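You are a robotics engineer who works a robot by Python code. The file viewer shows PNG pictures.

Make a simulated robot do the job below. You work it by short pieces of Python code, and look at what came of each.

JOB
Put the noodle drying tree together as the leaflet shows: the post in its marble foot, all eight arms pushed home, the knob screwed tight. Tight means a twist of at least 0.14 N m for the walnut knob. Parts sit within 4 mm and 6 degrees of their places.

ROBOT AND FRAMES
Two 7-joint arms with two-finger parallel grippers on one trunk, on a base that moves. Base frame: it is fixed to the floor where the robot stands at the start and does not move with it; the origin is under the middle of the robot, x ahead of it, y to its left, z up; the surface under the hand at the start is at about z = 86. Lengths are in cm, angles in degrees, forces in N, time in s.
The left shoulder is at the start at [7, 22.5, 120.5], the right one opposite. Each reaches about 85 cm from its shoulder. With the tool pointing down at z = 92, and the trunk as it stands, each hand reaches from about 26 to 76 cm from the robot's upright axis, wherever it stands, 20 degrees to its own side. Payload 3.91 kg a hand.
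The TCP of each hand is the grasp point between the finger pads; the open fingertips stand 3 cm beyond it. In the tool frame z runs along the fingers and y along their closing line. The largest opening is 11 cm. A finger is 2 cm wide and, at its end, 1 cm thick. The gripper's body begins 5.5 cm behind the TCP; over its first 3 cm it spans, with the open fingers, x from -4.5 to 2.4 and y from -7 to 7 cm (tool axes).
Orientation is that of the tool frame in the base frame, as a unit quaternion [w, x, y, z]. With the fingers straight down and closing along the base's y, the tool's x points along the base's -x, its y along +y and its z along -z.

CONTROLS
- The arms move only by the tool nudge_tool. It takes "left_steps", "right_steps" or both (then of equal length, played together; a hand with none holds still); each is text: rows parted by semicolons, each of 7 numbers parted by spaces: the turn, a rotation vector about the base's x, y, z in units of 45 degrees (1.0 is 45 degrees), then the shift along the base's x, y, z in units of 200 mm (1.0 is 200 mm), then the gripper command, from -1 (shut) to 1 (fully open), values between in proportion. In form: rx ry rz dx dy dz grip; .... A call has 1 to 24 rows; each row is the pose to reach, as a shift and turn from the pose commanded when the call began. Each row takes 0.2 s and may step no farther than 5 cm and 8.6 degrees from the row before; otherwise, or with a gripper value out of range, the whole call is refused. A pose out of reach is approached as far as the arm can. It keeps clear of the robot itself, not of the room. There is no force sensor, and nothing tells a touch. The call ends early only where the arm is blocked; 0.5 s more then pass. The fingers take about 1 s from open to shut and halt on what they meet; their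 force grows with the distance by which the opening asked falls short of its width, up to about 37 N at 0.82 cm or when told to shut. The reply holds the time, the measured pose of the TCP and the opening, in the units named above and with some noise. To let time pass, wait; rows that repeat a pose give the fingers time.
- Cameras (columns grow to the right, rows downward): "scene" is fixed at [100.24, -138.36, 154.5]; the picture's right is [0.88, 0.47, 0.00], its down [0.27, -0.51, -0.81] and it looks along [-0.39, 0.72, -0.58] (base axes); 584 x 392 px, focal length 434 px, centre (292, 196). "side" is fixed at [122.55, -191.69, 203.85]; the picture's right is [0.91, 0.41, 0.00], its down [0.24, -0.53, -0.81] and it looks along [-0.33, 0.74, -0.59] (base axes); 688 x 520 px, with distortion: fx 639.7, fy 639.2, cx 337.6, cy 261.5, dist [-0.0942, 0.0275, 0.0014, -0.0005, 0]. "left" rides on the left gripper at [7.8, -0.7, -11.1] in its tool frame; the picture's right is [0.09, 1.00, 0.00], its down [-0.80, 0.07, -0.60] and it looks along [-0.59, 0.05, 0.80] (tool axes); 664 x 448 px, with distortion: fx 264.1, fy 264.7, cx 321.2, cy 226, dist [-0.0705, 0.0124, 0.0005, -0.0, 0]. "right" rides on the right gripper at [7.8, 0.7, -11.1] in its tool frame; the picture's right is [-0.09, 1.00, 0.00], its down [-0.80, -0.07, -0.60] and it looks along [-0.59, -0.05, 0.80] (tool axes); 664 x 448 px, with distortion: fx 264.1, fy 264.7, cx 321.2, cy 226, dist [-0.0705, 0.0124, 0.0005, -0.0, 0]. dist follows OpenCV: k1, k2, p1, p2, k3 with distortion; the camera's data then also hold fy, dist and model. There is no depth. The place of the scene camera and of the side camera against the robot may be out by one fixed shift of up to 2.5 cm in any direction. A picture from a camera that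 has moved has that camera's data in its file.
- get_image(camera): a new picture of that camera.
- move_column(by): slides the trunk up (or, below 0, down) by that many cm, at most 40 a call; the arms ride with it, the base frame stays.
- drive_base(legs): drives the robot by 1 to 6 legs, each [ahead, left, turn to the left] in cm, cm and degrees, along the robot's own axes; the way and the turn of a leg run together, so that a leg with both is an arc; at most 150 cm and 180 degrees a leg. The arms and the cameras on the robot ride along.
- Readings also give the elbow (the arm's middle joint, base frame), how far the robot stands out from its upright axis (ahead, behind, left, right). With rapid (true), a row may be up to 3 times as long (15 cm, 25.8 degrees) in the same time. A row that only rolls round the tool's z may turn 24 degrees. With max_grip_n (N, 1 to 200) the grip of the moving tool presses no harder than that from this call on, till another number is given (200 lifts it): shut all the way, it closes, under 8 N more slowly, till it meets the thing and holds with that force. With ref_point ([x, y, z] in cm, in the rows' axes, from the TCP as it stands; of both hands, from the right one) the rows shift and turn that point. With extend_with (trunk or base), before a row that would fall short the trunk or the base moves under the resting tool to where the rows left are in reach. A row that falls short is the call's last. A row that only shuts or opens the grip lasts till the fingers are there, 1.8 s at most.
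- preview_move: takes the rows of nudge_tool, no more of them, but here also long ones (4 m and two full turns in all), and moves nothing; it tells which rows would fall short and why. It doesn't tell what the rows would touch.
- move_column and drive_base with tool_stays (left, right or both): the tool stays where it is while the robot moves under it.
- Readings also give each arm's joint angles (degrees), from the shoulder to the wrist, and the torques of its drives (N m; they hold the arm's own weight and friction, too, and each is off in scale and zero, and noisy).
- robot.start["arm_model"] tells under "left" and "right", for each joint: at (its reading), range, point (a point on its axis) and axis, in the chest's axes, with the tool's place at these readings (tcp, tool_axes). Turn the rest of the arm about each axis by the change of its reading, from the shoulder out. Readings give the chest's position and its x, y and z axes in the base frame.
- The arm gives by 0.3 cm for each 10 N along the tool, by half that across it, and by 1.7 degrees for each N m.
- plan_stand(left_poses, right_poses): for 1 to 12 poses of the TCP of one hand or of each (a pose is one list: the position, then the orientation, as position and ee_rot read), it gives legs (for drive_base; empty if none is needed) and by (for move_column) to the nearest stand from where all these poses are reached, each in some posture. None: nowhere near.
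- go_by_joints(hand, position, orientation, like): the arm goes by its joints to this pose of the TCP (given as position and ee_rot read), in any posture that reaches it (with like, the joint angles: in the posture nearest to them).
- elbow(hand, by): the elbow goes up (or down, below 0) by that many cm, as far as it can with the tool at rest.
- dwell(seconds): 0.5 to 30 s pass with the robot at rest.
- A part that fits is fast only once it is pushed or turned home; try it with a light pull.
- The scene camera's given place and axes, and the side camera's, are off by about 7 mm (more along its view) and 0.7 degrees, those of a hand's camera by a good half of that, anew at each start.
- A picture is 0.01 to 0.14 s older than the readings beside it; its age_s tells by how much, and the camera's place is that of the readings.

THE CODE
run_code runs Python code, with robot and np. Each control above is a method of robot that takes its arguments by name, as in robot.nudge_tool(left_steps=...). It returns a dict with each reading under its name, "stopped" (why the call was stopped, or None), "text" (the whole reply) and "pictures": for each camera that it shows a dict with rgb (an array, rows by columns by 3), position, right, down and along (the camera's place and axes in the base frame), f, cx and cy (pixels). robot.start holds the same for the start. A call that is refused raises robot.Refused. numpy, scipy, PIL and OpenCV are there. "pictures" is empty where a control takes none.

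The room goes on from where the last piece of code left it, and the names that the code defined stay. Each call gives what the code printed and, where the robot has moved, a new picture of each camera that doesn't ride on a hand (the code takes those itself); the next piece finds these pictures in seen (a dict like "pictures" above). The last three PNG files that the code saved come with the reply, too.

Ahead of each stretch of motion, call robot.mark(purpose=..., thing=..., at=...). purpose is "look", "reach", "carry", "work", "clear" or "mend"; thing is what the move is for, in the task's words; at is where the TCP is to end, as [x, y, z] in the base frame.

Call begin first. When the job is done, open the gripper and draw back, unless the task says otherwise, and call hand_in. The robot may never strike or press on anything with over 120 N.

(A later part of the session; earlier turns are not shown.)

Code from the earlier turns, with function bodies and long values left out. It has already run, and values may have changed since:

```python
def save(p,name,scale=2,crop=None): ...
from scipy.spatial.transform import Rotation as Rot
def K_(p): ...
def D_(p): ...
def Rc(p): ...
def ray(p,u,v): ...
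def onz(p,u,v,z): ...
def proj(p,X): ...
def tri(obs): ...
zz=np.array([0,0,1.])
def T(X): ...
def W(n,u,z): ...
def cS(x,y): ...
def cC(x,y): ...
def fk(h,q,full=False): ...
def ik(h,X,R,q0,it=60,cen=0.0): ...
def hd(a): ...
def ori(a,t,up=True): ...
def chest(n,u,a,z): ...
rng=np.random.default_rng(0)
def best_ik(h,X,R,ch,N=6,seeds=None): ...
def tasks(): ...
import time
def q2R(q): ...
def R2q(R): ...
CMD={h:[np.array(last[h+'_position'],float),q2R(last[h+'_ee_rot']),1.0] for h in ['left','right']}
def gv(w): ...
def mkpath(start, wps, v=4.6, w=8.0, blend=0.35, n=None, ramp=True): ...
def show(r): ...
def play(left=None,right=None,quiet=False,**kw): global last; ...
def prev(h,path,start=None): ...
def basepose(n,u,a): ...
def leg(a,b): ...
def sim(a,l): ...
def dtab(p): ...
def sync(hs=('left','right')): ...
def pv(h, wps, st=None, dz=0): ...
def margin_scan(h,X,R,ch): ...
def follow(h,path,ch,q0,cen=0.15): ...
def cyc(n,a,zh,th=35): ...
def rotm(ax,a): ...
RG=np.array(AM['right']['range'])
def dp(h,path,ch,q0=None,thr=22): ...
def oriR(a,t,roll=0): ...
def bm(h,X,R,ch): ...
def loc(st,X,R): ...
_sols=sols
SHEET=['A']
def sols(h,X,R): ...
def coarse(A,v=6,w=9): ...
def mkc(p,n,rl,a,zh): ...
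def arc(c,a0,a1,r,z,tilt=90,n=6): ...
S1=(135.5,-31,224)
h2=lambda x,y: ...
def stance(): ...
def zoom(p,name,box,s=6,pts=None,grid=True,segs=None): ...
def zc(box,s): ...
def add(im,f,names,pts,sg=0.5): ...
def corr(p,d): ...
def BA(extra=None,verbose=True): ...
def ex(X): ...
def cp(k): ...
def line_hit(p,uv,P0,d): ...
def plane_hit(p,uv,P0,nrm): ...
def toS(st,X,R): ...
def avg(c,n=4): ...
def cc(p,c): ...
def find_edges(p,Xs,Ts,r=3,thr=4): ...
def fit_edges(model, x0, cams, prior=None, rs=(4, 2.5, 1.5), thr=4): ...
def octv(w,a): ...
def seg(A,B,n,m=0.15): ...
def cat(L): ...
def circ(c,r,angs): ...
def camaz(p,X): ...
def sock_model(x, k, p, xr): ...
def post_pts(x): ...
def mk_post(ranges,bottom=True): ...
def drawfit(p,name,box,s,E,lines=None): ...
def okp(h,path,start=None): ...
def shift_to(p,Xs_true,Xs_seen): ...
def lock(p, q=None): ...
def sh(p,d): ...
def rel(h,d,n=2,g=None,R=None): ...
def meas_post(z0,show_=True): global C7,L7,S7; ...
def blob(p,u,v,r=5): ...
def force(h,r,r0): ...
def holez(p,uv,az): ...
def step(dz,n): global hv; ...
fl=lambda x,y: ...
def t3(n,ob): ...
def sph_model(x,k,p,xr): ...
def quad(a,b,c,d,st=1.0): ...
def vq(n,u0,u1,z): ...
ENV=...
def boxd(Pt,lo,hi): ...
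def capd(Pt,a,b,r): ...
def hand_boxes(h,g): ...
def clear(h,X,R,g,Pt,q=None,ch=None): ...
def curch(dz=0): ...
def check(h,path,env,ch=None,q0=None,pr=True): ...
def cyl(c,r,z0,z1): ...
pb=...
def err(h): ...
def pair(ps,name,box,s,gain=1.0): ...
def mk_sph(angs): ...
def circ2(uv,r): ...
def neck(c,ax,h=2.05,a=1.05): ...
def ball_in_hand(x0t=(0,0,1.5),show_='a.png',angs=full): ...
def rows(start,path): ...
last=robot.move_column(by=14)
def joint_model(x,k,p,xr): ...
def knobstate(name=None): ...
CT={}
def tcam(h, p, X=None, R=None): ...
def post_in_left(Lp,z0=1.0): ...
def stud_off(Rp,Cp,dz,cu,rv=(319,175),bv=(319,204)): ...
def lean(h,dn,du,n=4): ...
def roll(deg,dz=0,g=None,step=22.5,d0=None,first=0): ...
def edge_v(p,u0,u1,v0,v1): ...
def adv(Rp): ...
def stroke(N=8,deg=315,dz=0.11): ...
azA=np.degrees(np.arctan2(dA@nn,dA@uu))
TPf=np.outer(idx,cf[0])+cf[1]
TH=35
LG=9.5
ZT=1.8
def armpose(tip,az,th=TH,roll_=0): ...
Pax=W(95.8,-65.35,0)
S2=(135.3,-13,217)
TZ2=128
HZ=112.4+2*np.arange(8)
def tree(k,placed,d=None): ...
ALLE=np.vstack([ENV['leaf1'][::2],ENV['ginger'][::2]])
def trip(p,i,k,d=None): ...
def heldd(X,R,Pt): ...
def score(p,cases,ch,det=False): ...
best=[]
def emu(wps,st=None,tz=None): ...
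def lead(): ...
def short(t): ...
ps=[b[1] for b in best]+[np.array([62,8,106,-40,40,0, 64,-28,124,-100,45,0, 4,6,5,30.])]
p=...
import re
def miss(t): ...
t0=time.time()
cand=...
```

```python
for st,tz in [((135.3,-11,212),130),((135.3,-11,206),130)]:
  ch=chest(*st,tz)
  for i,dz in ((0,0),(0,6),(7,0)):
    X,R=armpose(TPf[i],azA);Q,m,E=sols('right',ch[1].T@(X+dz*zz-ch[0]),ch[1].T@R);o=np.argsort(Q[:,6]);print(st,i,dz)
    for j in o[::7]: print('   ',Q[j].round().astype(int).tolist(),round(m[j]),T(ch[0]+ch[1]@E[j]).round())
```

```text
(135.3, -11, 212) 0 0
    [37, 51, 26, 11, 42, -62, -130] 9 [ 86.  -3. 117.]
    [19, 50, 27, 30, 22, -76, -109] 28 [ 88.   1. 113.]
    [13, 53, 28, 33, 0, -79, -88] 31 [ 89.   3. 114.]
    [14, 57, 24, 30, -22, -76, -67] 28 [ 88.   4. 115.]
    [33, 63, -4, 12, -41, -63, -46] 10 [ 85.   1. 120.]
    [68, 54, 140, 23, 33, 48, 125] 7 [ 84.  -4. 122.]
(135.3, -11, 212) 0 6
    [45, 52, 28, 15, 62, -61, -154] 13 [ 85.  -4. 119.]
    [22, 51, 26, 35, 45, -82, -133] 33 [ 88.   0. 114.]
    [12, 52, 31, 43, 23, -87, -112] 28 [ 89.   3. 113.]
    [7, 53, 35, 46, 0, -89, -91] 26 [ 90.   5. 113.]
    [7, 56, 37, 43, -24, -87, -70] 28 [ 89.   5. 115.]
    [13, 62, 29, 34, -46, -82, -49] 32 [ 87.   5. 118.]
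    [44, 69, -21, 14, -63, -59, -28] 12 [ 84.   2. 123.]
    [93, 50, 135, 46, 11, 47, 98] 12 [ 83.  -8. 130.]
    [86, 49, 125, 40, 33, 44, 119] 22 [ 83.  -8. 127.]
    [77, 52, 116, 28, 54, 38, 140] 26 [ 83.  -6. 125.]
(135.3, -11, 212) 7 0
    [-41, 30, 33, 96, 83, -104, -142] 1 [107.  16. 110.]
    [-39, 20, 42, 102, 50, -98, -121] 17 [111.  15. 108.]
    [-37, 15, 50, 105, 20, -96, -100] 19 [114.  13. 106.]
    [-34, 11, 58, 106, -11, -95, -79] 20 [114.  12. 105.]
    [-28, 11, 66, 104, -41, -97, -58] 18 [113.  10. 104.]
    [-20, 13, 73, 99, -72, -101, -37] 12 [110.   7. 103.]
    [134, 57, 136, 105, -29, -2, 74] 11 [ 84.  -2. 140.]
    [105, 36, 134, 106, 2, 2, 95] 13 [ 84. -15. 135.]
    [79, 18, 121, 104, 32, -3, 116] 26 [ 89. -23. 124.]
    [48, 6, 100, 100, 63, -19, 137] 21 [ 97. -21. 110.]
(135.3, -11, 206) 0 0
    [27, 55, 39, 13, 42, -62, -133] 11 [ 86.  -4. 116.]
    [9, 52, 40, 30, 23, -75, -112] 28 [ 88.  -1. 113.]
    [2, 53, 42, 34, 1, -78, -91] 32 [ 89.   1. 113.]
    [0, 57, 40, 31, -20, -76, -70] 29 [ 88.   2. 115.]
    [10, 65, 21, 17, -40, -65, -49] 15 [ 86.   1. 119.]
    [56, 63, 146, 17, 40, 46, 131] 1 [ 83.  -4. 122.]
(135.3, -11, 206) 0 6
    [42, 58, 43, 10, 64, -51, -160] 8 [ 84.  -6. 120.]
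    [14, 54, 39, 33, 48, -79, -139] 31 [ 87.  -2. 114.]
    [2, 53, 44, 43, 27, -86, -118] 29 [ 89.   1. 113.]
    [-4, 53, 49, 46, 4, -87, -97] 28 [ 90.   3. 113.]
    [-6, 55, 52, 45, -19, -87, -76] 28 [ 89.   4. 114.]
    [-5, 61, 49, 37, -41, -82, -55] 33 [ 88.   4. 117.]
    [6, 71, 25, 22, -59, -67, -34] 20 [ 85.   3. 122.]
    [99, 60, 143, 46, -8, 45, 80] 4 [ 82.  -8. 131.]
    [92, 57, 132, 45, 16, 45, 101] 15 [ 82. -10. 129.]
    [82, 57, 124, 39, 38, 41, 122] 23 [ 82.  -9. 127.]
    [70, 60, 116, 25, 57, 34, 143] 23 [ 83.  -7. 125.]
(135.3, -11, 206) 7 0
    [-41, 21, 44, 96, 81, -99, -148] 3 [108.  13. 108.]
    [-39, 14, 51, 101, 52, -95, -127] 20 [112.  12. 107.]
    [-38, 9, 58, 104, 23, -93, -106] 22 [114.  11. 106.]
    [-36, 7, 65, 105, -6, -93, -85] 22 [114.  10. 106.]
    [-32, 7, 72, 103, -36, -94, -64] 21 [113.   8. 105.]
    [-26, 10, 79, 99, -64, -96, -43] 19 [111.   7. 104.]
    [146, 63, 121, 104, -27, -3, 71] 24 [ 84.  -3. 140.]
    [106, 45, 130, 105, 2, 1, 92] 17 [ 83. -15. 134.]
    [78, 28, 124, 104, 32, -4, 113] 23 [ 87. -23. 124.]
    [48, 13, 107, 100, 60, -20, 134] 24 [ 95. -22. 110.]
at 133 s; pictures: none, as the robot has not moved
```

```python
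S2=(135.3,-12,213);TZ2=131
ch=chest(*S2,TZ2)
# my own local IK as a quick stand-in for the robot's
def emul(h,path,ch,q0,cen=0.03):
    o,Rc_=ch;q=np.array(q0,float);Q=[];es=[];rg=RG;mid=rg.mean(1);hw=(rg[:,1]-rg[:,0])/2
    for X,R,g in path:
        Xl=Rc_.T@(X-o);Rl=Rc_.T@R
        for k in range(3):
            x,r,pts,axs=fk(h,q,True);e=np.r_[Xl-x,20*Rot.from_matrix(Rl@r.T).as_rotvec()];J=np.vstack([np.cross(axs,x-pts).T,20*axs.T])
            Ji=J.T@np.linalg.inv(J@J.T+1.0*np.eye(6));dq=Ji@e+(np.eye(7)-Ji@J)@(-cen*((q-mid)/hw)**7);q=np.clip(q+np.degrees(dq),rg[:,0],rg[:,1])
        Q.append(q.copy());es.append(np.linalg.norm(e))
    Q=np.array(Q);return Q,np.array(es),np.minimum(Q-rg[:,0],rg[:,1]-Q).min(1)
# compare with a move the robot really made
ch1=chest(*S1,130.2);Q,es,m=emul('right',pb,ch1,[75,54,-123,114,44,-7,64]);print(Q[-1].round(),'real [103, 40, -127, 54, -72, 25, 61]')
for p in ps[:2]:
    for i,k in [(7,4),(0,7)]:
        A=trip(p,i,k);Q,es,m=emul('right',coarse(A[::-1],v=4,w=7),ch,[138,31,-116,112,-56,8,-28]);print(i,Q[::6].round().tolist(),Q[-1].round(),es.max().round(1),m.min().round())
```

```text
[  98.   40. -118.   50.  -76.   19.   57.] real [103, 40, -127, 54, -72, 25, 61]
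7 [[138.0, 35.0, -118.0, 115.0, -59.0, 4.0, -24.0], [145.0, 57.0, -123.0, 116.0, -67.0, -5.0, -31.0], [134.0, 78.0, -125.0, 95.0, -47.0, -13.0, -63.0], [129.0, 98.0, -120.0, 105.0, -53.0, -43.0, -53.0], [126.0, 105.0, -122.0, 105.0, -84.0, -67.0, -4.0], [103.0, 103.0, -116.0, 88.0, -84.0, -55.0, 36.0], [79.0, 109.0, -122.0, 97.0, -71.0, -28.0, 43.0]] [  79.  109. -122.   97.  -71.  -28.   43.] 9.5 0.0
0 [[143.0, 34.0, -115.0, 111.0, -63.0, 12.0, -26.0], [150.0, 54.0, -121.0, 112.0, -71.0, 2.0, -32.0], [139.0, 76.0, -125.0, 93.0, -52.0, -10.0, -61.0], [133.0, 94.0, -121.0, 99.0, -54.0, -39.0, -55.0], [127.0, 102.0, -123.0, 94.0, -71.0, -64.0, -23.0], [111.0, 83.0, -139.0, 56.0, -76.0, -39.0, 14.0], [52.0, 54.0, -147.0, 4.0, -37.0, 56.0, 55.0]] [  52.   54. -147.    4.  -37.   56.   55.] 8.9 0.0
7 [[138.0, 36.0, -119.0, 115.0, -57.0, 4.0, -28.0], [139.0, 68.0, -122.0, 113.0, -45.0, -17.0, -52.0], [133.0, 103.0, -120.0, 125.0, -51.0, -37.0, -42.0], [126.0, 123.0, -118.0, 113.0, -52.0, -39.0, -32.0], [123.0, 126.0, -117.0, 99.0, -72.0, -45.0, -4.0], [92.0, 116.0, -125.0, 98.0, -79.0, -34.0, 39.0]] [  92.  113. -128.   96.  -75.  -33.   40.] 3.9 0.0
0 [[143.0, 35.0, -116.0, 111.0, -61.0, 13.0, -30.0], [142.0, 66.0, -121.0, 110.0, -48.0, -14.0, -50.0], [136.0, 99.0, -119.0, 118.0, -53.0, -32.0, -44.0], [129.0, 114.0, -120.0, 102.0, -49.0, -33.0, -36.0], [129.0, 100.0, -136.0, 65.0, -52.0, -22.0, -13.0], [66.0, 58.0, -147.0, 11.0, -59.0, 39.0, 28.0]] [  52.   54. -147.    4.  -37.   56.   55.] 8.9 0.0
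at 133 s; pictures: none, as the robot has not moved
```

```python
def sols(h,X,R):
    Q,m,E=_sols(h,X,R)
    k=(Q[:,2]<-20)&(Q[:,0]>-10) if h=='right' and SHEET[0]=='U' else np.ones(len(Q),bool)
    return Q[k],m[k],E[k]
SHEET[0]='U';res=[]
for u in (-28,-22,-16,-10,-4):
    for a in (195,203,211,219,227):
      for tz in (122,128,134,140):
        ch=chest(135.3,u,a,tz)
        pk_=[min(bm('right',armpose(TPf[i],azA,TH,r)[0]+dz*zz,armpose(TPf[i],azA,TH,r)[1],ch)[0] for dz in (0,6)) for i,r in ((0,0),(0,10),(2,0),(4,0),(7,0))]
        ins=[min(bm('right',*armpose(Pax+z*zz+3*hd(d),d+180),ch)[0] for z in (112.4,126.4)) for d in (-15,15)]
        ho=[bm('left',Pax+hd(b)+104*zz,ori(b+180,90,False),ch)[0] for b in (15,30,105,120)]
        res.append((min(max(pk_[:2]),*pk_[2:],max(min(ins[0],ho[1],ho[3]),min(ins[1],ho[0],ho[2]))),u,a,tz,pk_,ins,ho))
res.sort(key=lambda r:-r[0]);[print(r) for r in res[:14]];
```

```text
(16, -22, 211, 128, [-2, 19, 25, 34, 22], [16, 7], [12, 17, 51, 46])
(16, -16, 211, 128, [-2, 19, 16, 31, 23], [22, 19], [16, 21, 49, 41])
(13, -16, 203, 128, [2, 30, 34, 31, 21], [15, 10], [5, 13, 35, 24])
(13, -10, 211, 134, [-2, 17, 13, 20, 33], [30, 27], [13, 23, 37, -2])
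(11, -16, 211, 122, [-2, 11, 16, 25, 15], [20, 13], [18, 26, 53, 46])
(11, -10, 203, 122, [5, 21, 26, 23, 11], [18, 11], [11, 20, 33, -2])
(10, -22, 211, 122, [-2, 20, 26, 27, 12], [10, 9], [11, 22, 54, 49])
(10, -22, 219, 128, [-2, 14, 10, 25, 27], [25, 14], [7, 17, 56, 59])
(10, -16, 211, 134, [-2, 10, 18, 31, 33], [27, 20], [11, 18, 44, 34])
(9, -28, 219, 122, [-2, 9, 10, 30, 18], [15, 4], [-2, 9, 42, 52])
(9, -16, 203, 122, [11, 33, 32, 23, 10], [9, 8], [9, 17, 39, 30])
(9, -16, 227, 134, [-2, 11, 15, 9, 15], [35, 30], [12, 22, 67, 62])
(8, -28, 227, 122, [-2, 17, 8, 17, 23], [22, 11], [-2, 10, 36, 45])
(7, -10, 203, 128, [5, 21, 22, 30, 21], [21, 17], [7, 17, 28, -2])
at 133 s; pictures: none, as the robot has not moved
```

```python
S2=(135.3,-16,209);TZ2=128.5;D=10.;ch=chest(*S2,TZ2)
ROLL=[10,8,4,0,0,0,0,0]
def trip(p,i,k,d=None):
    d=D if d is None else d
    Xp,Rp=armpose(TPf[i],azA,TH,ROLL[i]);tipz=HZ[k];z=tipz-120
    return [(Xp,Rp,-1),(Xp+5*zz,Rp,-1),
      (W(p[0]+0.35*(T(Xp)[0]-65),p[1],p[2]),oriR(p[3],p[4],p[5]),-1),
      (W(p[6],p[7],p[8]+0.6*z),oriR(p[9],p[10],p[11]),-1),
      (*armpose(Pax+(1.9+p[12])*hd(d)+p[14]*hd(d-90)+(tipz+p[13])*zz,d+180+p[15]),-1),
      (*armpose(Pax+(1.9+1.5)*hd(d)+tipz*zz,d+180),-1)]
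lo=np.array([52,-8,100,-90,15,-30, 55,-48,108,-170,15,-30, 2,1,0,0]);hi=np.array([85,16,120,0,75,30, 92,-15,132,-60,75,30, 8,8,10,50])
cases=[(7,4,[]),(3,1,[0,2,4,6]),(0,7,[0,1,2,3,4,5,6])]
t0=time.time();best=[]
for n_,p in enumerate([np.array([62,6,104,-40,35,15, 66,-28,120,-105,40,10, 4,5,5,30.]),ps[1].copy()]):
    b=score(p,cases,ch)
    while time.time()-t0<70*(n_+1):
        c=np.clip(p+(hi-lo)*0.15*rng.normal(size=16)*(rng.random(16)<0.3),lo,hi);v=score(c,cases,ch)
        if v>=b: p,b=c,v
    best.append((b,p));print(round(b,1),p.round())
    if b>-40:
        o=score(p,cases,ch,True);print([tuple(round(float(x),1) for x in a[:4]) for a in o]);print(o[0][4][::4].round())
    print([short(emu(lead()+trip(p,i,k)[::-1]+trip(p,i,k)[1:])) for i,k in [(7,4),(5,0),(3,1),(1,5),(0,7)]])
```

```text
-22.4 [  71.    6.  106.    0.   26.   30.   56.  -44.  110. -105.   34.   28.
    7.    1.    5.   15.]
[(7.3, 2.3, 27.0, 283.5), (6.5, 0.6, 27.0, 311.7), (6.7, 5.2, 28.0, 328.7)]
[[  46.  119. -103.  102.  -57.  -17.   41.]
 [  61.  140.  -84.  128.  -71.  -29.   59.]
 [  50.  123.  -65.  127.  -63.  -31.   41.]
 [  40.  101.  -46.  106.  -52.  -25.   -1.]
 [ 106.   77. -106.   83.  -49.   -8.  -37.]
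 [ 149.   75. -137.  117.  -64.   -9.  -31.]
 [ 147.   55. -117.  130.  -72.    5.  -22.]]
['every row is in reach', 'every row is in reach', 'every row is in reach', 'every row is in reach', 'every row is in reach']
-22.9 [  52.   15.  106.  -86.   36.  -10.   69.  -48.  122. -111.   75.   28.
    2.    1.    4.    0.]
[(14.1, 5.9, 35.0, 307.9), (16.2, -0.7, 35.0, 319.4), (14.4, 5.9, 35.0, 327.1)]
[[  36.  118.  -99.  102.  -53.  -14.   44.]
 [  30.  128.  -90.  104.  -44.  -15.   11.]
 [  37.  131.  -90.   94.  -29.   -6.  -34.]
 [  81.  133.  -87.  100.  -50.  -17.  -64.]
 [ 104.  125.  -92.  119.  -58.  -35.  -49.]
 [ 126.  103. -115.  123.  -56.  -53.  -31.]
 [ 122.   76. -118.  116.  -47.  -57.  -19.]
 [ 130.   76. -112.  126.  -63.  -29.  -31.]
 [ 148.   59. -124.  124.  -63.    5.  -40.]]
['every row is in reach', 'every row is in reach', 'every row is in reach', 'every row is in reach', 'every row is in reach']
at 133 s; pictures: scene, side
```

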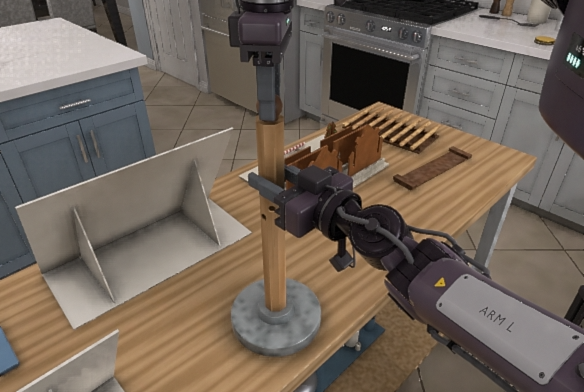

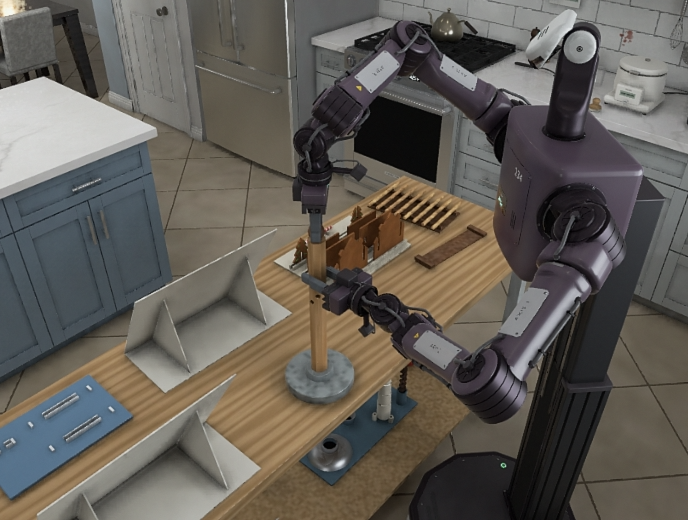

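```python
S2=(135.5,-16,209);ch=chest(*S2,TZ2);D=-10.
ORDER=[(7,4),(6,6),(5,0),(4,2),(3,3),(2,5),(1,7),(0,1)]
ZTi=[2.1,2.05,1.95,1.8,1.8,1.8,1.8,1.8]
def armpose(tip,az,th=TH,roll_=0,zt=None):
    R=oriR(az,th,roll_);return tip-LG*hd(az)-(ZT if zt is None else zt)*R[:,2],R
def trip(p,i,k,d=None):
    d=D if d is None else d
    Xp,Rp=armpose(TPf[i],azA,TH,ROLL[i],ZTi[i]);tipz=HZ[k];z=tipz-120
    return [(Xp,Rp,-1),(Xp+5*zz,Rp,-1),
      (W(p[0]+0.35*(T(Xp)[0]-65),p[1],p[2]),oriR(p[3],p[4],p[5]),-1),
      (W(p[6],p[7],p[8]+0.4*z),oriR(p[9],p[10],p[11]),-1),
      (W(p[12],p[13],p[14]+0.8*z),oriR(p[15],p[16],p[17]),-1),
      (*armpose(Pax+5*hd(d)+(tipz+p[18])*zz,d+190),-1),
      (*armpose(Pax+3.4*hd(d)+tipz*zz,d+180),-1)]
def report(p,oracle=True):
    for n_,(i,k) in enumerate(ORDER):
        d=-0.8 if n_==0 else D;A=trip(p,i,k,d);path=coarse(A,v=4.6,w=8);v,Q=dp('right',path,ch,thr=22);pl_=[o[1] for o in ORDER[:n_]]
        env={'leaf':ENV['leaf1'],'gin':ENV['ginger'],'tree':tree(k,pl_,d)};o={}
        for nm,Pt in env.items():
            c=[min(clear('right',X,R,gv(3),Pt,Q[j] if v>=0 else None,ch)[0],heldd(X,R,Pt)+(0 if j<len(path)-3 else 5)) for j,(X,R,g) in enumerate(path)];o[nm]=(round(float(min(c)),1),int(np.argmin(c)))
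        print(i,k,'rows',len(path),'margin',round(float(v)),o,short(emu(lead()+A[::-1]+A[1:])) if oracle else '')
pT=np.array([61,8,105,-35,35,18, 60,-22,119,-92,42,22, 74,-48,128,-140,45,15, 4.5])
report(pT)
```

```text
7 4 rows 27 margin -1 {'leaf': (12.9, 19), 'gin': (6.7, 4), 'tree': (5.9, 26)} every row is in reach
6 6 rows 28 margin -1 {'leaf': (15.7, 19), 'gin': (6.2, 4), 'tree': (5.9, 24)} every row is in reach
5 0 rows 27 margin 6 {'leaf': (7.7, 19), 'gin': (6.1, 4), 'tree': (5.9, 26)} every row is in reach
4 2 rows 27 margin -1 {'leaf': (10.2, 19), 'gin': (6.5, 3), 'tree': (5.9, 26)} every row is in reach
3 3 rows 27 margin -1 {'leaf': (11.6, 19), 'gin': (7.3, 3), 'tree': (2.4, 23)} every row is in reach
2 5 rows 27 margin -1 {'leaf': (14.3, 18), 'gin': (7.1, 3), 'tree': (2.2, 23)} every row is in reach
1 7 rows 27 margin -2 {'leaf': (17.0, 17), 'gin': (6.5, 2), 'tree': (5.9, 26)} every row is in reach
0 1 rows 27 margin -1 {'leaf': (9.0, 19), 'gin': (6.3, 2), 'tree': (2.5, 23)} every row is in reach
at 133 s; pictures: scene, side
```

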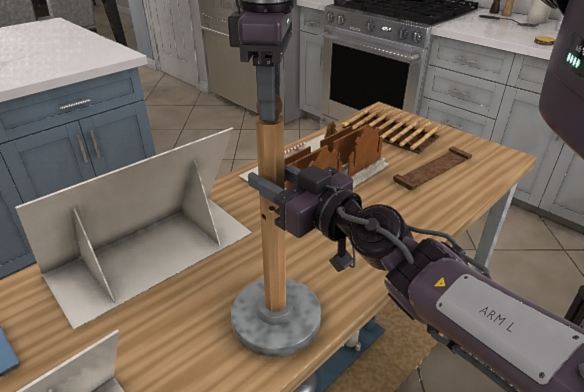

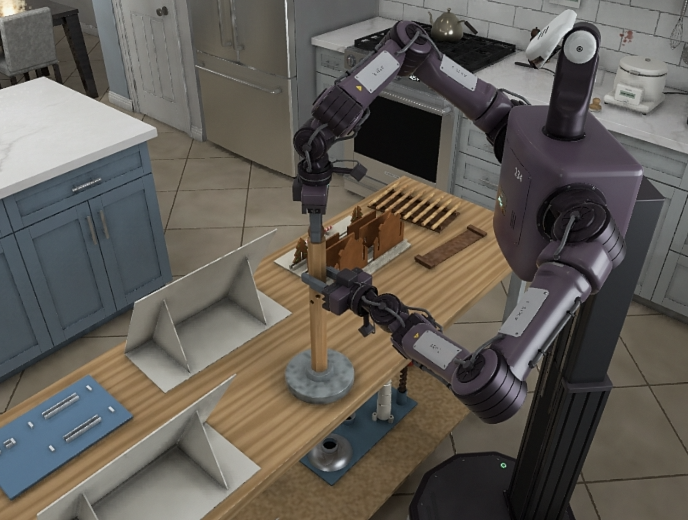

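```python
def rowm(A):
    path=coarse(A,v=4.6,w=8);return [bm('right',X,R,ch)[0] for X,R,g in path]
for i,k in [(7,4),(1,7)]: print(rowm(trip(pT,i,k)))
lo=np.array([54,-4,100,-70,20,0, 54,-32,110,-120,25,0, 62,-52,120,-165,30,0, 4.5]);hi=np.array([72,14,112,-10,60,30, 70,-10,126,-70,65,35, 84,-38,130,-115,65,30, 6])
cases=[(7,4,[]),(3,3,[0,2,4,6]),(1,7,[0,2,3,4,5,6]),(0,1,[0,2,3,4,5,6,7])]
def score2(p):
    s=0;mins=[]
    for i,k,pl_ in cases:
        path=coarse(trip(p,i,k),v=4.6,w=8);ms=np.array([bm('right',X,R,ch)[0] for X,R,g in path]);Pt=np.vstack([ALLE,tree(k,pl_)])
        c=min(min(clear('right',X,R,gv(3),Pt)[0],heldd(X,R,Pt)+(0 if j<len(path)-3 else 5)) for j,(X,R,g) in enumerate(path) if j>1)
        s+=-np.sum(np.maximum(0,20-ms)**2)/40-5*max(0,3.3-c)-0.8*len(path)
    return s
t0=time.time();p=pT.copy();b=score2(p)
while time.time()-t0<150:
    c=np.clip(p+(hi-lo)*0.2*rng.normal(size=19)*(rng.random(19)<0.25),lo,hi);v=score2(c)
    if v>=b: p,b=c,v
print(b,p.round(1).tolist());pT2=p.round()
for i,k in [(7,4),(1,7)]: print(rowm(trip(pT2,i,k)))
report(pT2)
```

```text
[30, 23, 20, 16, 14, 13, 13, 15, 18, 20, 22, 25, 28, 29, 31, 30, 22, 9, 8, 16, 16, 15, 18, 15, 18, 19, 23, 23]
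[24, 30, 36, 32, 27, 23, 22, 23, 23, 23, 25, 26, 28, 27, 28, 12, -2, 8, 10, 13, 14, 14, 11, 12, 14, 18, 19]
-95.05 [55.5, 10.8, 107.4, -28.4, 51.4, 13.9, 59.4, -12.3, 112.4, -70.0, 51.8, 25.8, 69.4, -52.0, 129.6, -145.5, 57.5, 12.4, 5.1]
[30, 24, 24, 24, 24, 25, 25, 24, 24, 25, 25, 26, 27, 26, 25, 26, 27, 30, 27, 26, 29, 27, 24, 20, 18, 20, 20, 23, 23]
[24, 26, 30, 33, 31, 30, 29, 28, 27, 26, 27, 26, 25, 25, 27, 29, 21, 19, 23, 25, 26, 20, 16, 14, 13, 11, 18, 19]
7 4 rows 30 margin -1 {'leaf': (13.0, 19), 'gin': (8.1, 4), 'tree': (5.3, 26)} row 7, 8, 9, 10 (row 7: joint 2, 5 at its end ; short by 14.6 cm and 19.0 degrees
6 6 rows 29 margin 15 {'leaf': (15.5, 18), 'gin': (8.2, 3), 'tree': (5.9, 28)} row 7, 8, 9, 10 (row 7: joint 2, 5 at its end ; short by 10.3 cm and 15.0 degrees
5 0 rows 28 margin -1 {'leaf': (7.5, 18), 'gin': (7.5, 7), 'tree': (5.9, 27)} row 7, 8, 9 (row 7: joint 2, 5 at its end ; short by 4.8 cm and 7.0 degrees
4 2 rows 28 margin 20 {'leaf': (10.4, 18), 'gin': (8.2, 6), 'tree': (5.6, 24)} every row is in reach
3 3 rows 28 margin 4 {'leaf': (11.8, 18), 'gin': (8.5, 3), 'tree': (3.5, 24)} every row is in reach
2 5 rows 28 margin -2 {'leaf': (14.3, 17), 'gin': (7.7, 2), 'tree': (3.3, 22)} every row is in reach
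1 7 rows 28 margin 11 {'leaf': (16.8, 17), 'gin': (7.6, 2), 'tree': (5.9, 27)} every row is in reach
0 1 rows 28 margin 7 {'leaf': (9.0, 20), 'gin': (8.2, 2), 'tree': (3.5, 24)} every row is in reach
at 133 s; pictures: scene, side
```

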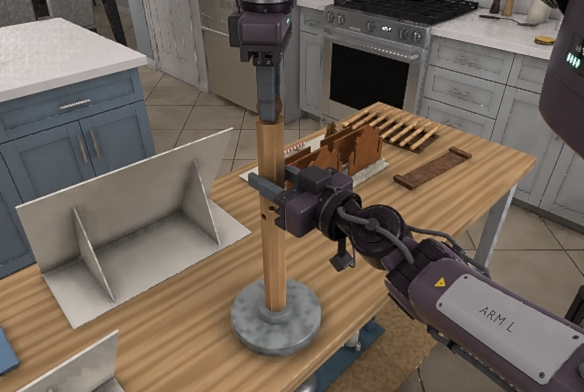

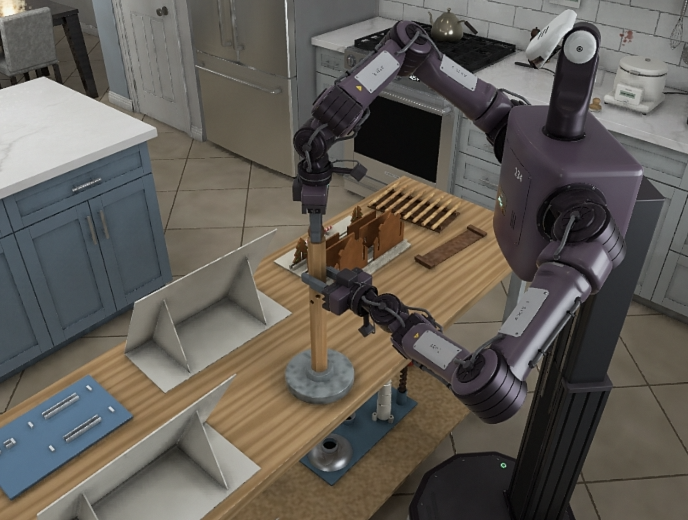

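```python
pT=np.array([61,8,105,-35,35,18, 60,-20,118,-88,45,22, 71,-50,129,-143,52,13, 5.1])
DZ=TZ2-last['chest position'][2];print(DZ)
Xp,Rp=armpose(TPf[7],azA);Xpre=Xp+9*zz
Xe,Re=toS(S2,Xpre,Rp);Xe=Xe-DZ*zz;print(T(Xe),T(Re[:,0]))
X,R,g=CMD['right'];go=gv(6)
wp=[(X+4.5*zz,R,go),(W(80,-50,136),oriR(30,5,20),go),(W(68,-25,128),oriR(15,20,30),gv(2.6)),(W(74,4,119),oriR(10,30,15),gv(2.6)),(Xe,Re,gv(2.6))]
pr=[(X,R,go)]+mkpath([X,R,go],wp,blend=0.7)
print(len(pr),okp('right',pr));SHEET[0]='U';check('right',pr,{**ENV,'post':cyl(Pax,1.8,90,132)})
```

```text
-15.810000000000002
[ 88.11  15.45 114.85] [0.13 0.81 0.57]
right right hand would fall short: row 9, 10, 11, 12, 13, 14, 15, 16, 17, 18, 19, 20, 21, 22, 23, 24 (row 9: joint 3, 5 at its end (1 is at the shoulder); short by 1.8 cm and 1.0 degrees; another posture of the arm reaches the last pose; with extend_with the robot looks for a place from which the rows are in reach)
26 False
right margin -2 {'leaf1': (20.2, 9, 0), 'leaf2': (28.9, 0, 0), 'ginger': (16.5, 18, 0), 'table': (25.8, 25, 0), 'post': (0.6, 2, 0)} [8, 9, 10, 11, 12, 13, 14, 15, 16]
at 133 s; pictures: scene, side
```

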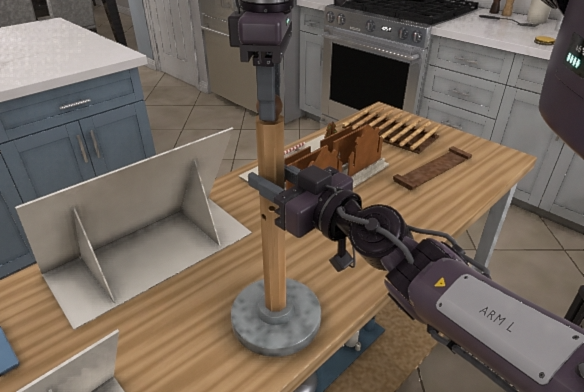

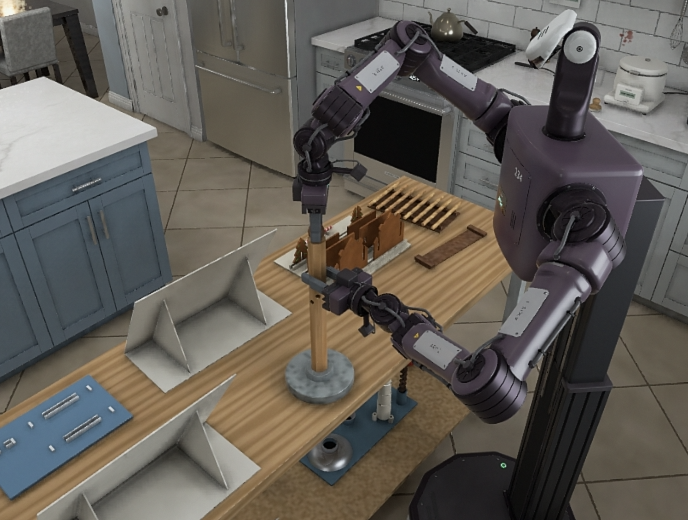

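```python
def up(w,g): Xa,Ra=toS(S2,w[0],w[1]);return (Xa-DZ*zz,Ra,g)
A=trip(pT,7,4)
wp=[(X+4.5*zz,R,go),(W(84,-56,137),oriR(-10,12,12),go),up(A[3],gv(2.6)),up(A[2],gv(2.6)),(Xe,Re,gv(2.6))]
print([T(w[0]) for w in wp])
pr=[(X,R,go)]+mkpath([X,R,go],wp,blend=0.7)
print(len(pr),okp('right',pr));check('right',pr,{**ENV,'post':cyl(Pax,1.8,90,132)});print([bm('right',a,b,curch())[0] for a,b,c in pr])
Xl,Rl,gl=CMD['left'];pl=[(Xl,Rl,gv(8))]+mkpath([Xl,Rl,gv(8)],[(Xl+W(-0.1,0,104-DZ-Xl[2]),Rl,gv(8))],n=6)
```

```text
[array([ 95.92, -65.36, 136.35]), array([ 84., -56., 137.]), array([ 61.58, -15.25, 133.97]), array([ 74.15,  10.35, 120.81]), array([ 88.11,  15.45, 114.85])]
right right hand would fall short: row 12, 13, 14, 15, 16, 17, 18, 19, 20, 21, 22, 23, 24 (row 12: joint 3, 5 at its end (1 is at the shoulder); short by 6.3 cm and 8.0 degrees; another posture of the arm reaches the last pose; with extend_with the robot looks for a place from which the rows are in reach)
34 False
right margin -2 {'leaf1': (22.5, 13, 1), 'leaf2': (28.9, 0, 0), 'ginger': (23.5, 26, 0), 'table': (25.8, 33, 0), 'post': (1.0, 2, 0)} [14, 15, 16, 17, 18]
[6, 6, 8, 14, 14, 11, 10, 8, 6, 5, 5, 4, 3, 0, -2, -2, -2, -2, -2, 25, 28, 28, 25, 22, 19, 16, 14, 13, 13, 13, 15, 16, 18, 18]
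at 133 s; pictures: scene, side
```

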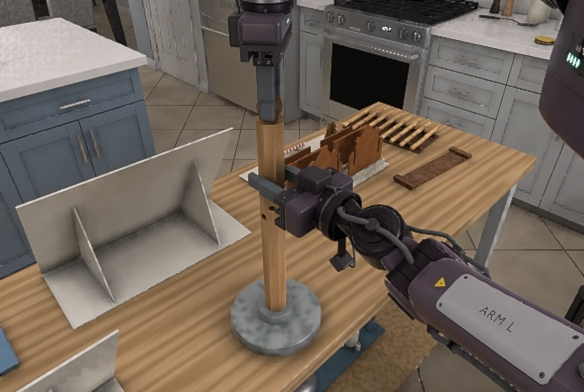

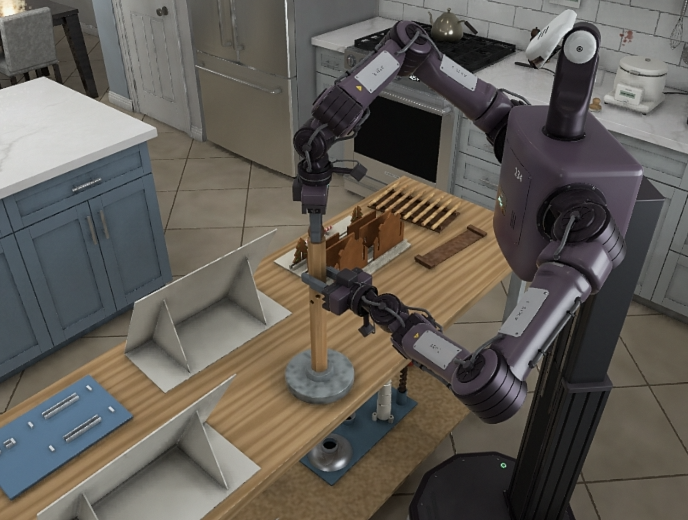

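```python
chn=curch()
def mk(p): return [(X,R,go)]+mkpath([X,R,go],[(X+4.5*zz,R,go),(W(*p[:3]),oriR(*p[3:6]),go),(W(*p[6:9]),oriR(*p[9:12]),gv(2.6)),up(A[2],gv(2.6)),(Xe,Re,gv(2.6))],blend=0.7)
PtE=np.vstack([ENV['leaf1'][::2],cyl(Pax,1.8,90,132)])
def sc(p):
    path=mk(p);ms=np.array([bm('right',a,b,chn)[0] for a,b,c in path[4:]]);c=min(clear('right',a,b,g,PtE)[0] for a,b,g in path[4:])
    return -np.sum(np.maximum(0,17-ms)**2)/30-5*max(0,3-c)-0.8*len(path)
lo=np.array([72,-62,122,-80,0,0, 60,-35,115,-90,10,0]);hi=np.array([90,-40,138,20,40,45, 76,-5,134,-10,50,45])
p=np.array([80,-52,132,-30,15,30, 66,-20,124,-50,30,35.]);b=sc(p);t0=time.time()
while time.time()-t0<40:
    c=np.clip(p+(hi-lo)*0.2*rng.normal(size=12)*(rng.random(12)<0.3),lo,hi);v=sc(c)
    if v>=b: p,b=c,v
pr=mk(p);print(b,p.round(),len(pr),okp('right',pr));print([bm('right',a,b_,chn)[0] for a,b_,c in pr]);check('right',pr,{**ENV,'post':cyl(Pax,1.8,90,132)});
```

```text
-45.7699161370394 [ 74. -40. 122. -80.  15.  41.  67.  -5. 121. -42.  32.  10.] 36 True
[6, 6, 8, 11, 17, 17, 15, 15, 15, 15, 15, 13, 14, 16, 16, 18, 19, 20, 22, 23, 22, 23, 24, 25, 27, 27, 26, 24, 20, 16, 13, 13, 15, 16, 18, 18]
right margin -1 {'leaf1': (12.4, 18, 1), 'leaf2': (28.9, 0, 0), 'ginger': (15.3, 19, 0), 'table': (25.8, 35, 0), 'post': (0.2, 4, 0)}
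at 133 s; pictures: scene, side
```

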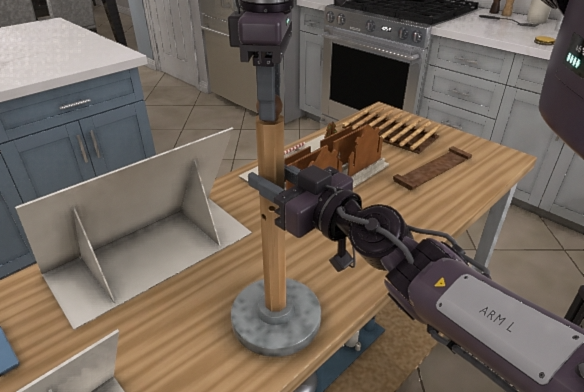

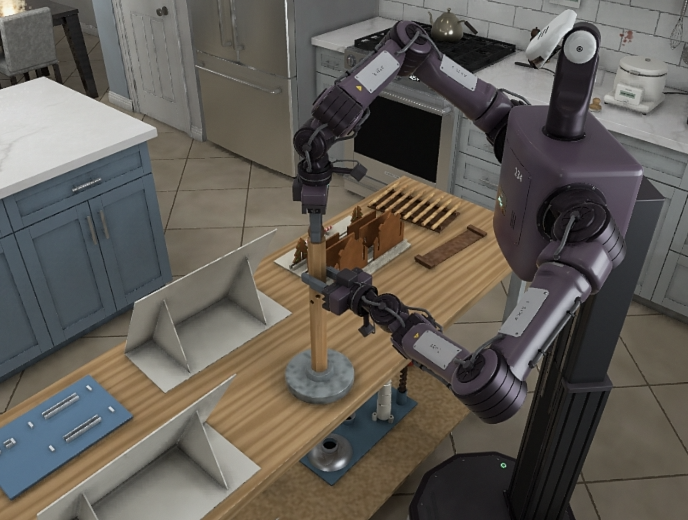

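```python
Rm=oriR(*p[3:6]);R1_=Rot.from_rotvec(0.2*Rot.from_matrix(Rm@R.T).as_rotvec()).as_matrix()@R
pr=[(X,R,go)]+mkpath([X,R,go],[(X+5.3*zz,R,go),(X+4.8*zz+6*hd(-50),R1_,go),(W(*p[:3]),Rm,go),(W(*p[6:9]),oriR(*p[9:12]),gv(2.6)),up(A[2],gv(2.6)),(Xe,Re,gv(2.6))],blend=0.6)
pr=[(a,b_,go if j<12 else gv(2.6)) for j,(a,b_,c) in enumerate(pr)]
v,Q,o=check('right',pr,{**ENV,'post':cyl(Pax,1.8,90,131.8)})
pl=[(Xl,Rl,gl)]*2+[(Xl,Rl,gv(8))]*4+mkpath([Xl,Rl,gv(8)],[(Xl+W(-0.1,0,104-DZ-Xl[2]),Rl,gv(8))],n=6)
if okp('right',pr) and okp('left',pl) and o['post'][0]>0.7:
    robot.mark(purpose='clear',thing='walnut knob',at=Xe.tolist())
    play(left=pl,right=pr,max_grip_n=200)
    Ck=avg('scene');pair([Ck],'b.png',(235,75,305,140),12,1.3)
```

```text
right margin 4 {'leaf1': (12.4, 18, 1), 'leaf2': (28.9, 0, 0), 'ginger': (16.3, 20, 0), 'table': (25.8, 35, 0), 'post': (1.1, 1, 1)} [[125, 11, -115, 81, -78, 36, 164], [44, 129, -93, 107, -65, -13, 38]]
t 143.2 stopped None
  left T [ 96.63 -65.24 119.73] err [ 0.13  0.09 -0.08] rot err [-0.13 -0.22  0.06] open 7.98 q [56, 41, -102, 109, 36, -15, 54] elbow [146. -79. 131.]
  right T [ 88.14  15.51 114.96] err [0.03 0.06 0.11] rot err [-0.23 -0.04 -0.05] open 2.59 q [51, 130, -95, 107, -69, -16, 36] elbow [107.   6. 155.]
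at 143 s; pictures: scene, side, b.png
```

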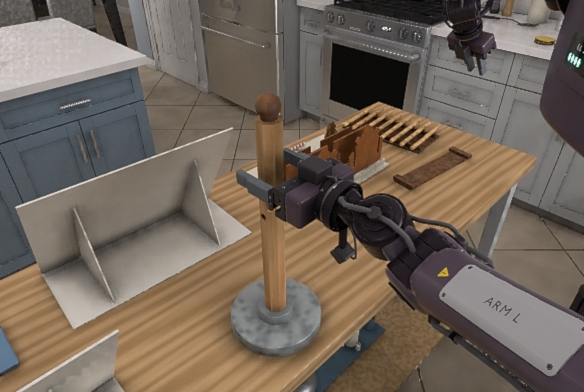

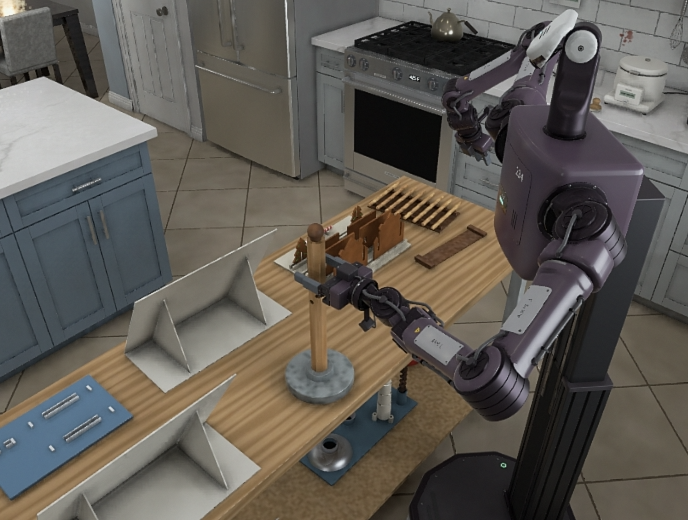

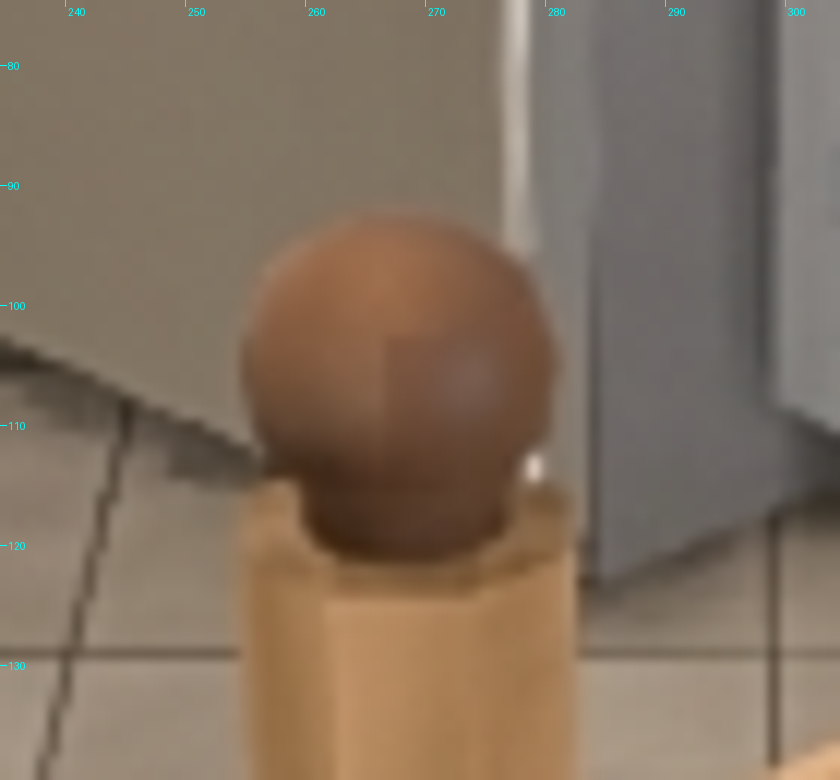

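```python
s=stance();l=leg(s,S2);print(l,dtab(sim(s,l)).min())
robot.mark(purpose='reach',thing='arm',at=Xpre.tolist())
last=robot.drive_base(legs=[l],tool_stays='left');print(stance(),last['stopped'],last['left_position'],last['t'])
if last['stopped'] is None and np.linalg.norm((np.array(last['left_position'])-CMD['left'][0])[:2])<1.0:
    last=robot.move_column(by=round(TZ2-last['chest position'][2],1));print(last['stopped'],last['chest position'])
sync();show(last)
RA=avg('right');LA=avg('left');save(RA,'r.png');save(LA,'l.png')
```

```text
[-12.3, -9.1, 15.3] 28.998305094057798
(np.float64(135.24952231830488), np.float64(-16.17515417763756), np.float64(209.09064798549878)) None [72.2, -91.49, 119.84] 147.4
None [124.18, -56.63, 128.62]
t 149.9 stopped None
  left T [ 96.77 -65.19 104.08] err [0. 0. 0.] rot err [0. 0. 0.] open 7.98 q [64, 25, -96, 78, 18, 9, 70] elbow [150. -60. 116.]
  right T [77.61 16.58 99.37] err [0. 0. 0.] rot err [0. 0. 0.] open 2.59 q [51, 130, -95, 107, -69, -16, 36] elbow [ 98.  13. 140.]
at 150 s; pictures: scene, side, r.png, l.png
```

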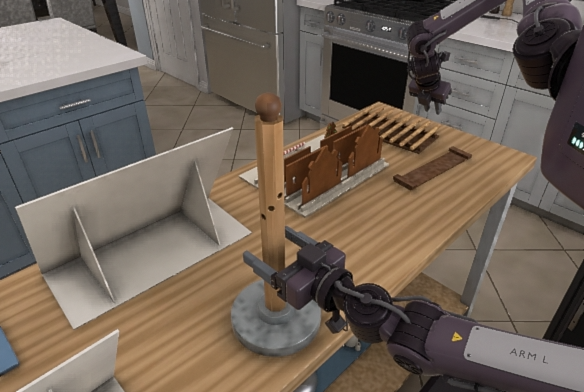

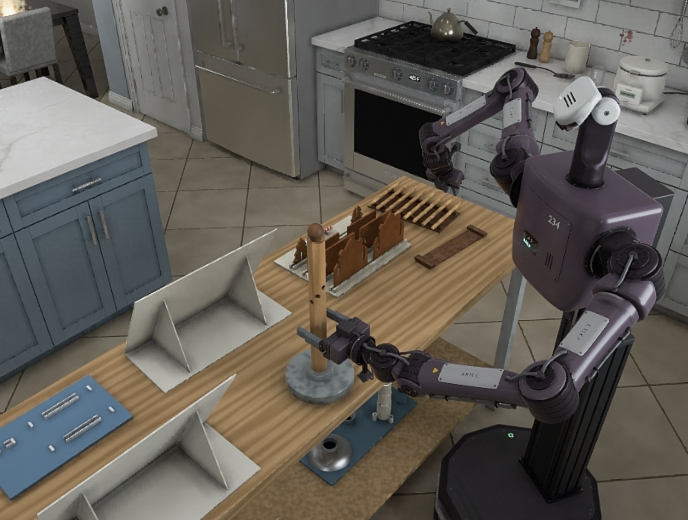

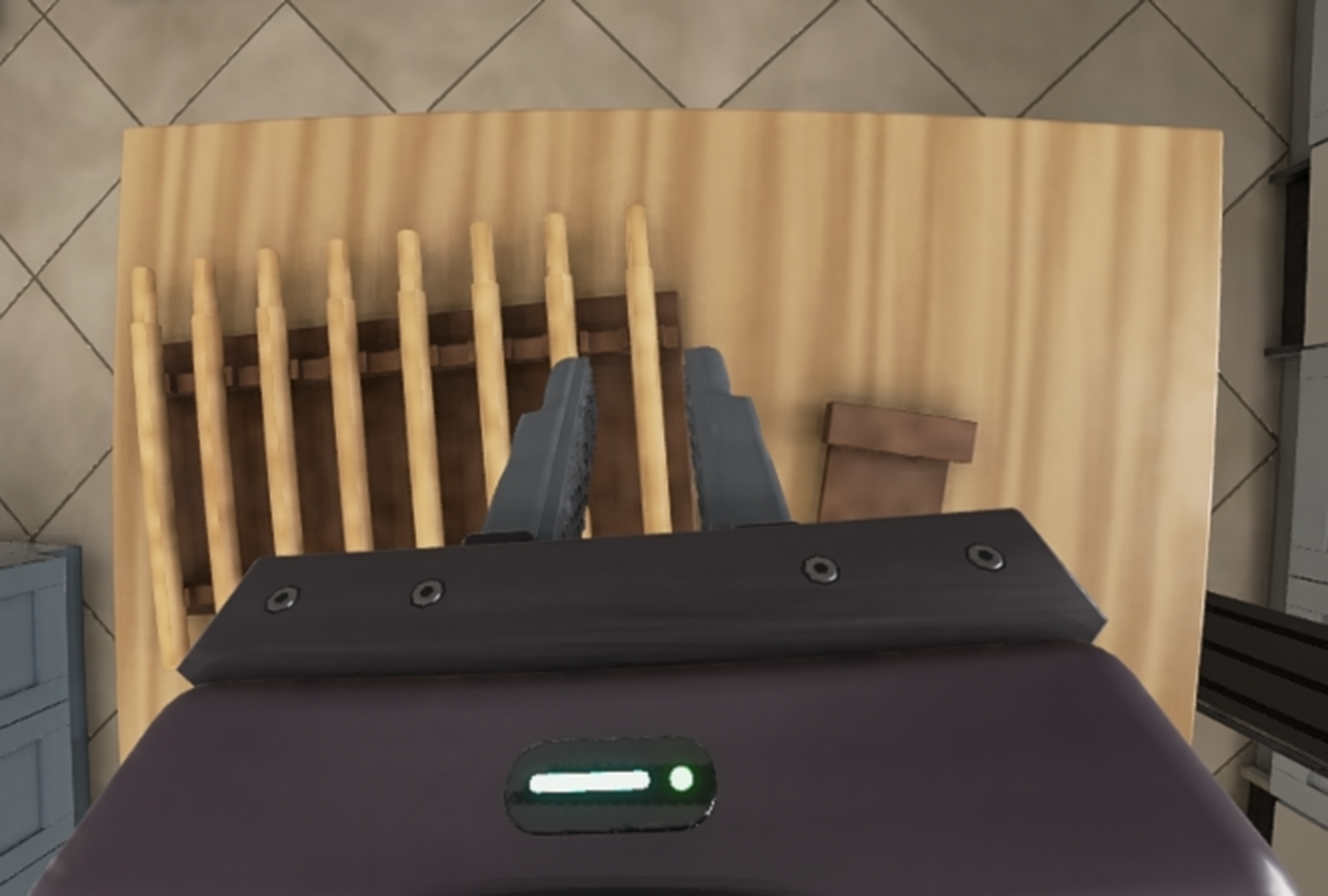

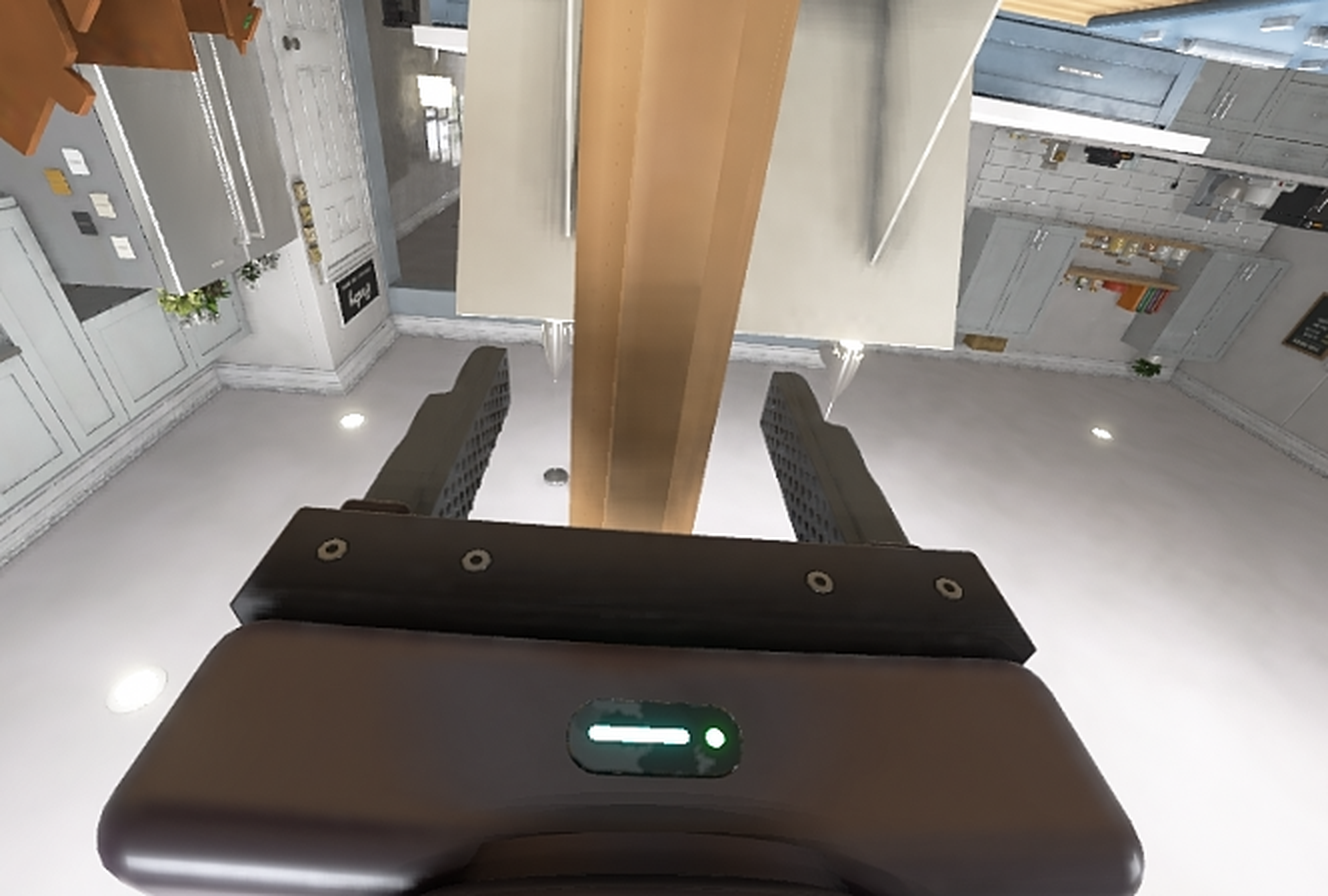

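```python
for h,sy in (('right',1),('left',-1)):
    yw=np.radians(5.08)*sy;pt_=np.radians(36.53);rt=np.array([-np.sin(yw),np.cos(yw),0]);al=np.array([-np.sin(pt_)*np.cos(yw),-np.sin(pt_)*np.sin(yw),np.cos(pt_)])
    CT[h]=(np.array([7.8,0.7*sy,-11.1]),np.array([rt,np.cross(al,rt),al]).T)
def rodsil(p,tip,a,s0,s1,r,n):
    # silhouette lines of a rod; a points from the outer end to the tip, s is the distance behind the tip
    v=p['position']-tip;v=v-(v@a)*a;Dd=np.linalg.norm(v);v/=Dd;e=np.cross(a,v);c=r/Dd;o=[r*(c*v+sg*np.sqrt(1-c*c)*e) for sg in (-1,1)]
    return [seg(tip-s0*a+x,tip-s1*a+x,n,0) for x in o],v,e
def tiparc(p,tip,a,r,v,e):
    sg=1 if (p['position']-tip)@a<0 else -1;t=np.radians(np.linspace(-40,40,5))
    return tip+r*(sg*np.outer(np.cos(t),v)+np.outer(np.sin(t),e)),-sg*np.outer(np.sin(t),v)+np.outer(np.cos(t),e)
def rack_model(ids,s1=12):
    def m(x,k,p,xr):
        L=[];a=hd(x[0])
        for j,i in enumerate(ids):
            tip=W(x[4+2*j],x[5+2*j],x[1]);l,v,e=rodsil(p,tip,a,3.2,s1,x[2],14);L+=l;L+=rodsil(p,tip,a,0.5,2.2,x[3],4)[0];L.append(tiparc(p,tip,a,x[3]*0.85,v,e))
        return cat(L)
    return m
pRA=tcam('right',RA,CMD['right'][0],CMD['right'][1]);ids=[1,2,3,4,7]
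x0=np.r_[azA,88.56,0.6,0.5,np.concatenate([T(TPf[i])[:2] for i in ids])]
x,sd,E,md=fit_edges(rack_model(ids),x0,[pRA],prior=np.r_[2,.001,.1,.1,[1]*10],rs=(4,2.5,1.5));print(x[:4],md,(x-x0)[4:].reshape(-1,2))
drawfit(RA,'a.png',(80,90,360,290),5,E)
print('table corners',T(onz(pRA,*h2(124,129),85.88)),T(onz(pRA,*h2(1223,131),85.88)))
xl,md,E=post_in_left(LA,1.0);print(np.round(xl,3).tolist(),md)
```

```text
[-6.16 88.56  0.61  0.46] 0.08605010319588695 [[-0.02 -0.01]
 [-0.02  0.03]
 [ 0.1   0.02]
 [ 0.09  0.03]
 [ 0.06 -0.04]]
table corners [46.66 33.3  85.88] [106.38  33.5   85.88]
[0.057, 0.969, 0.001] 0.13839031882196653
at 150 s; pictures: a.png
```

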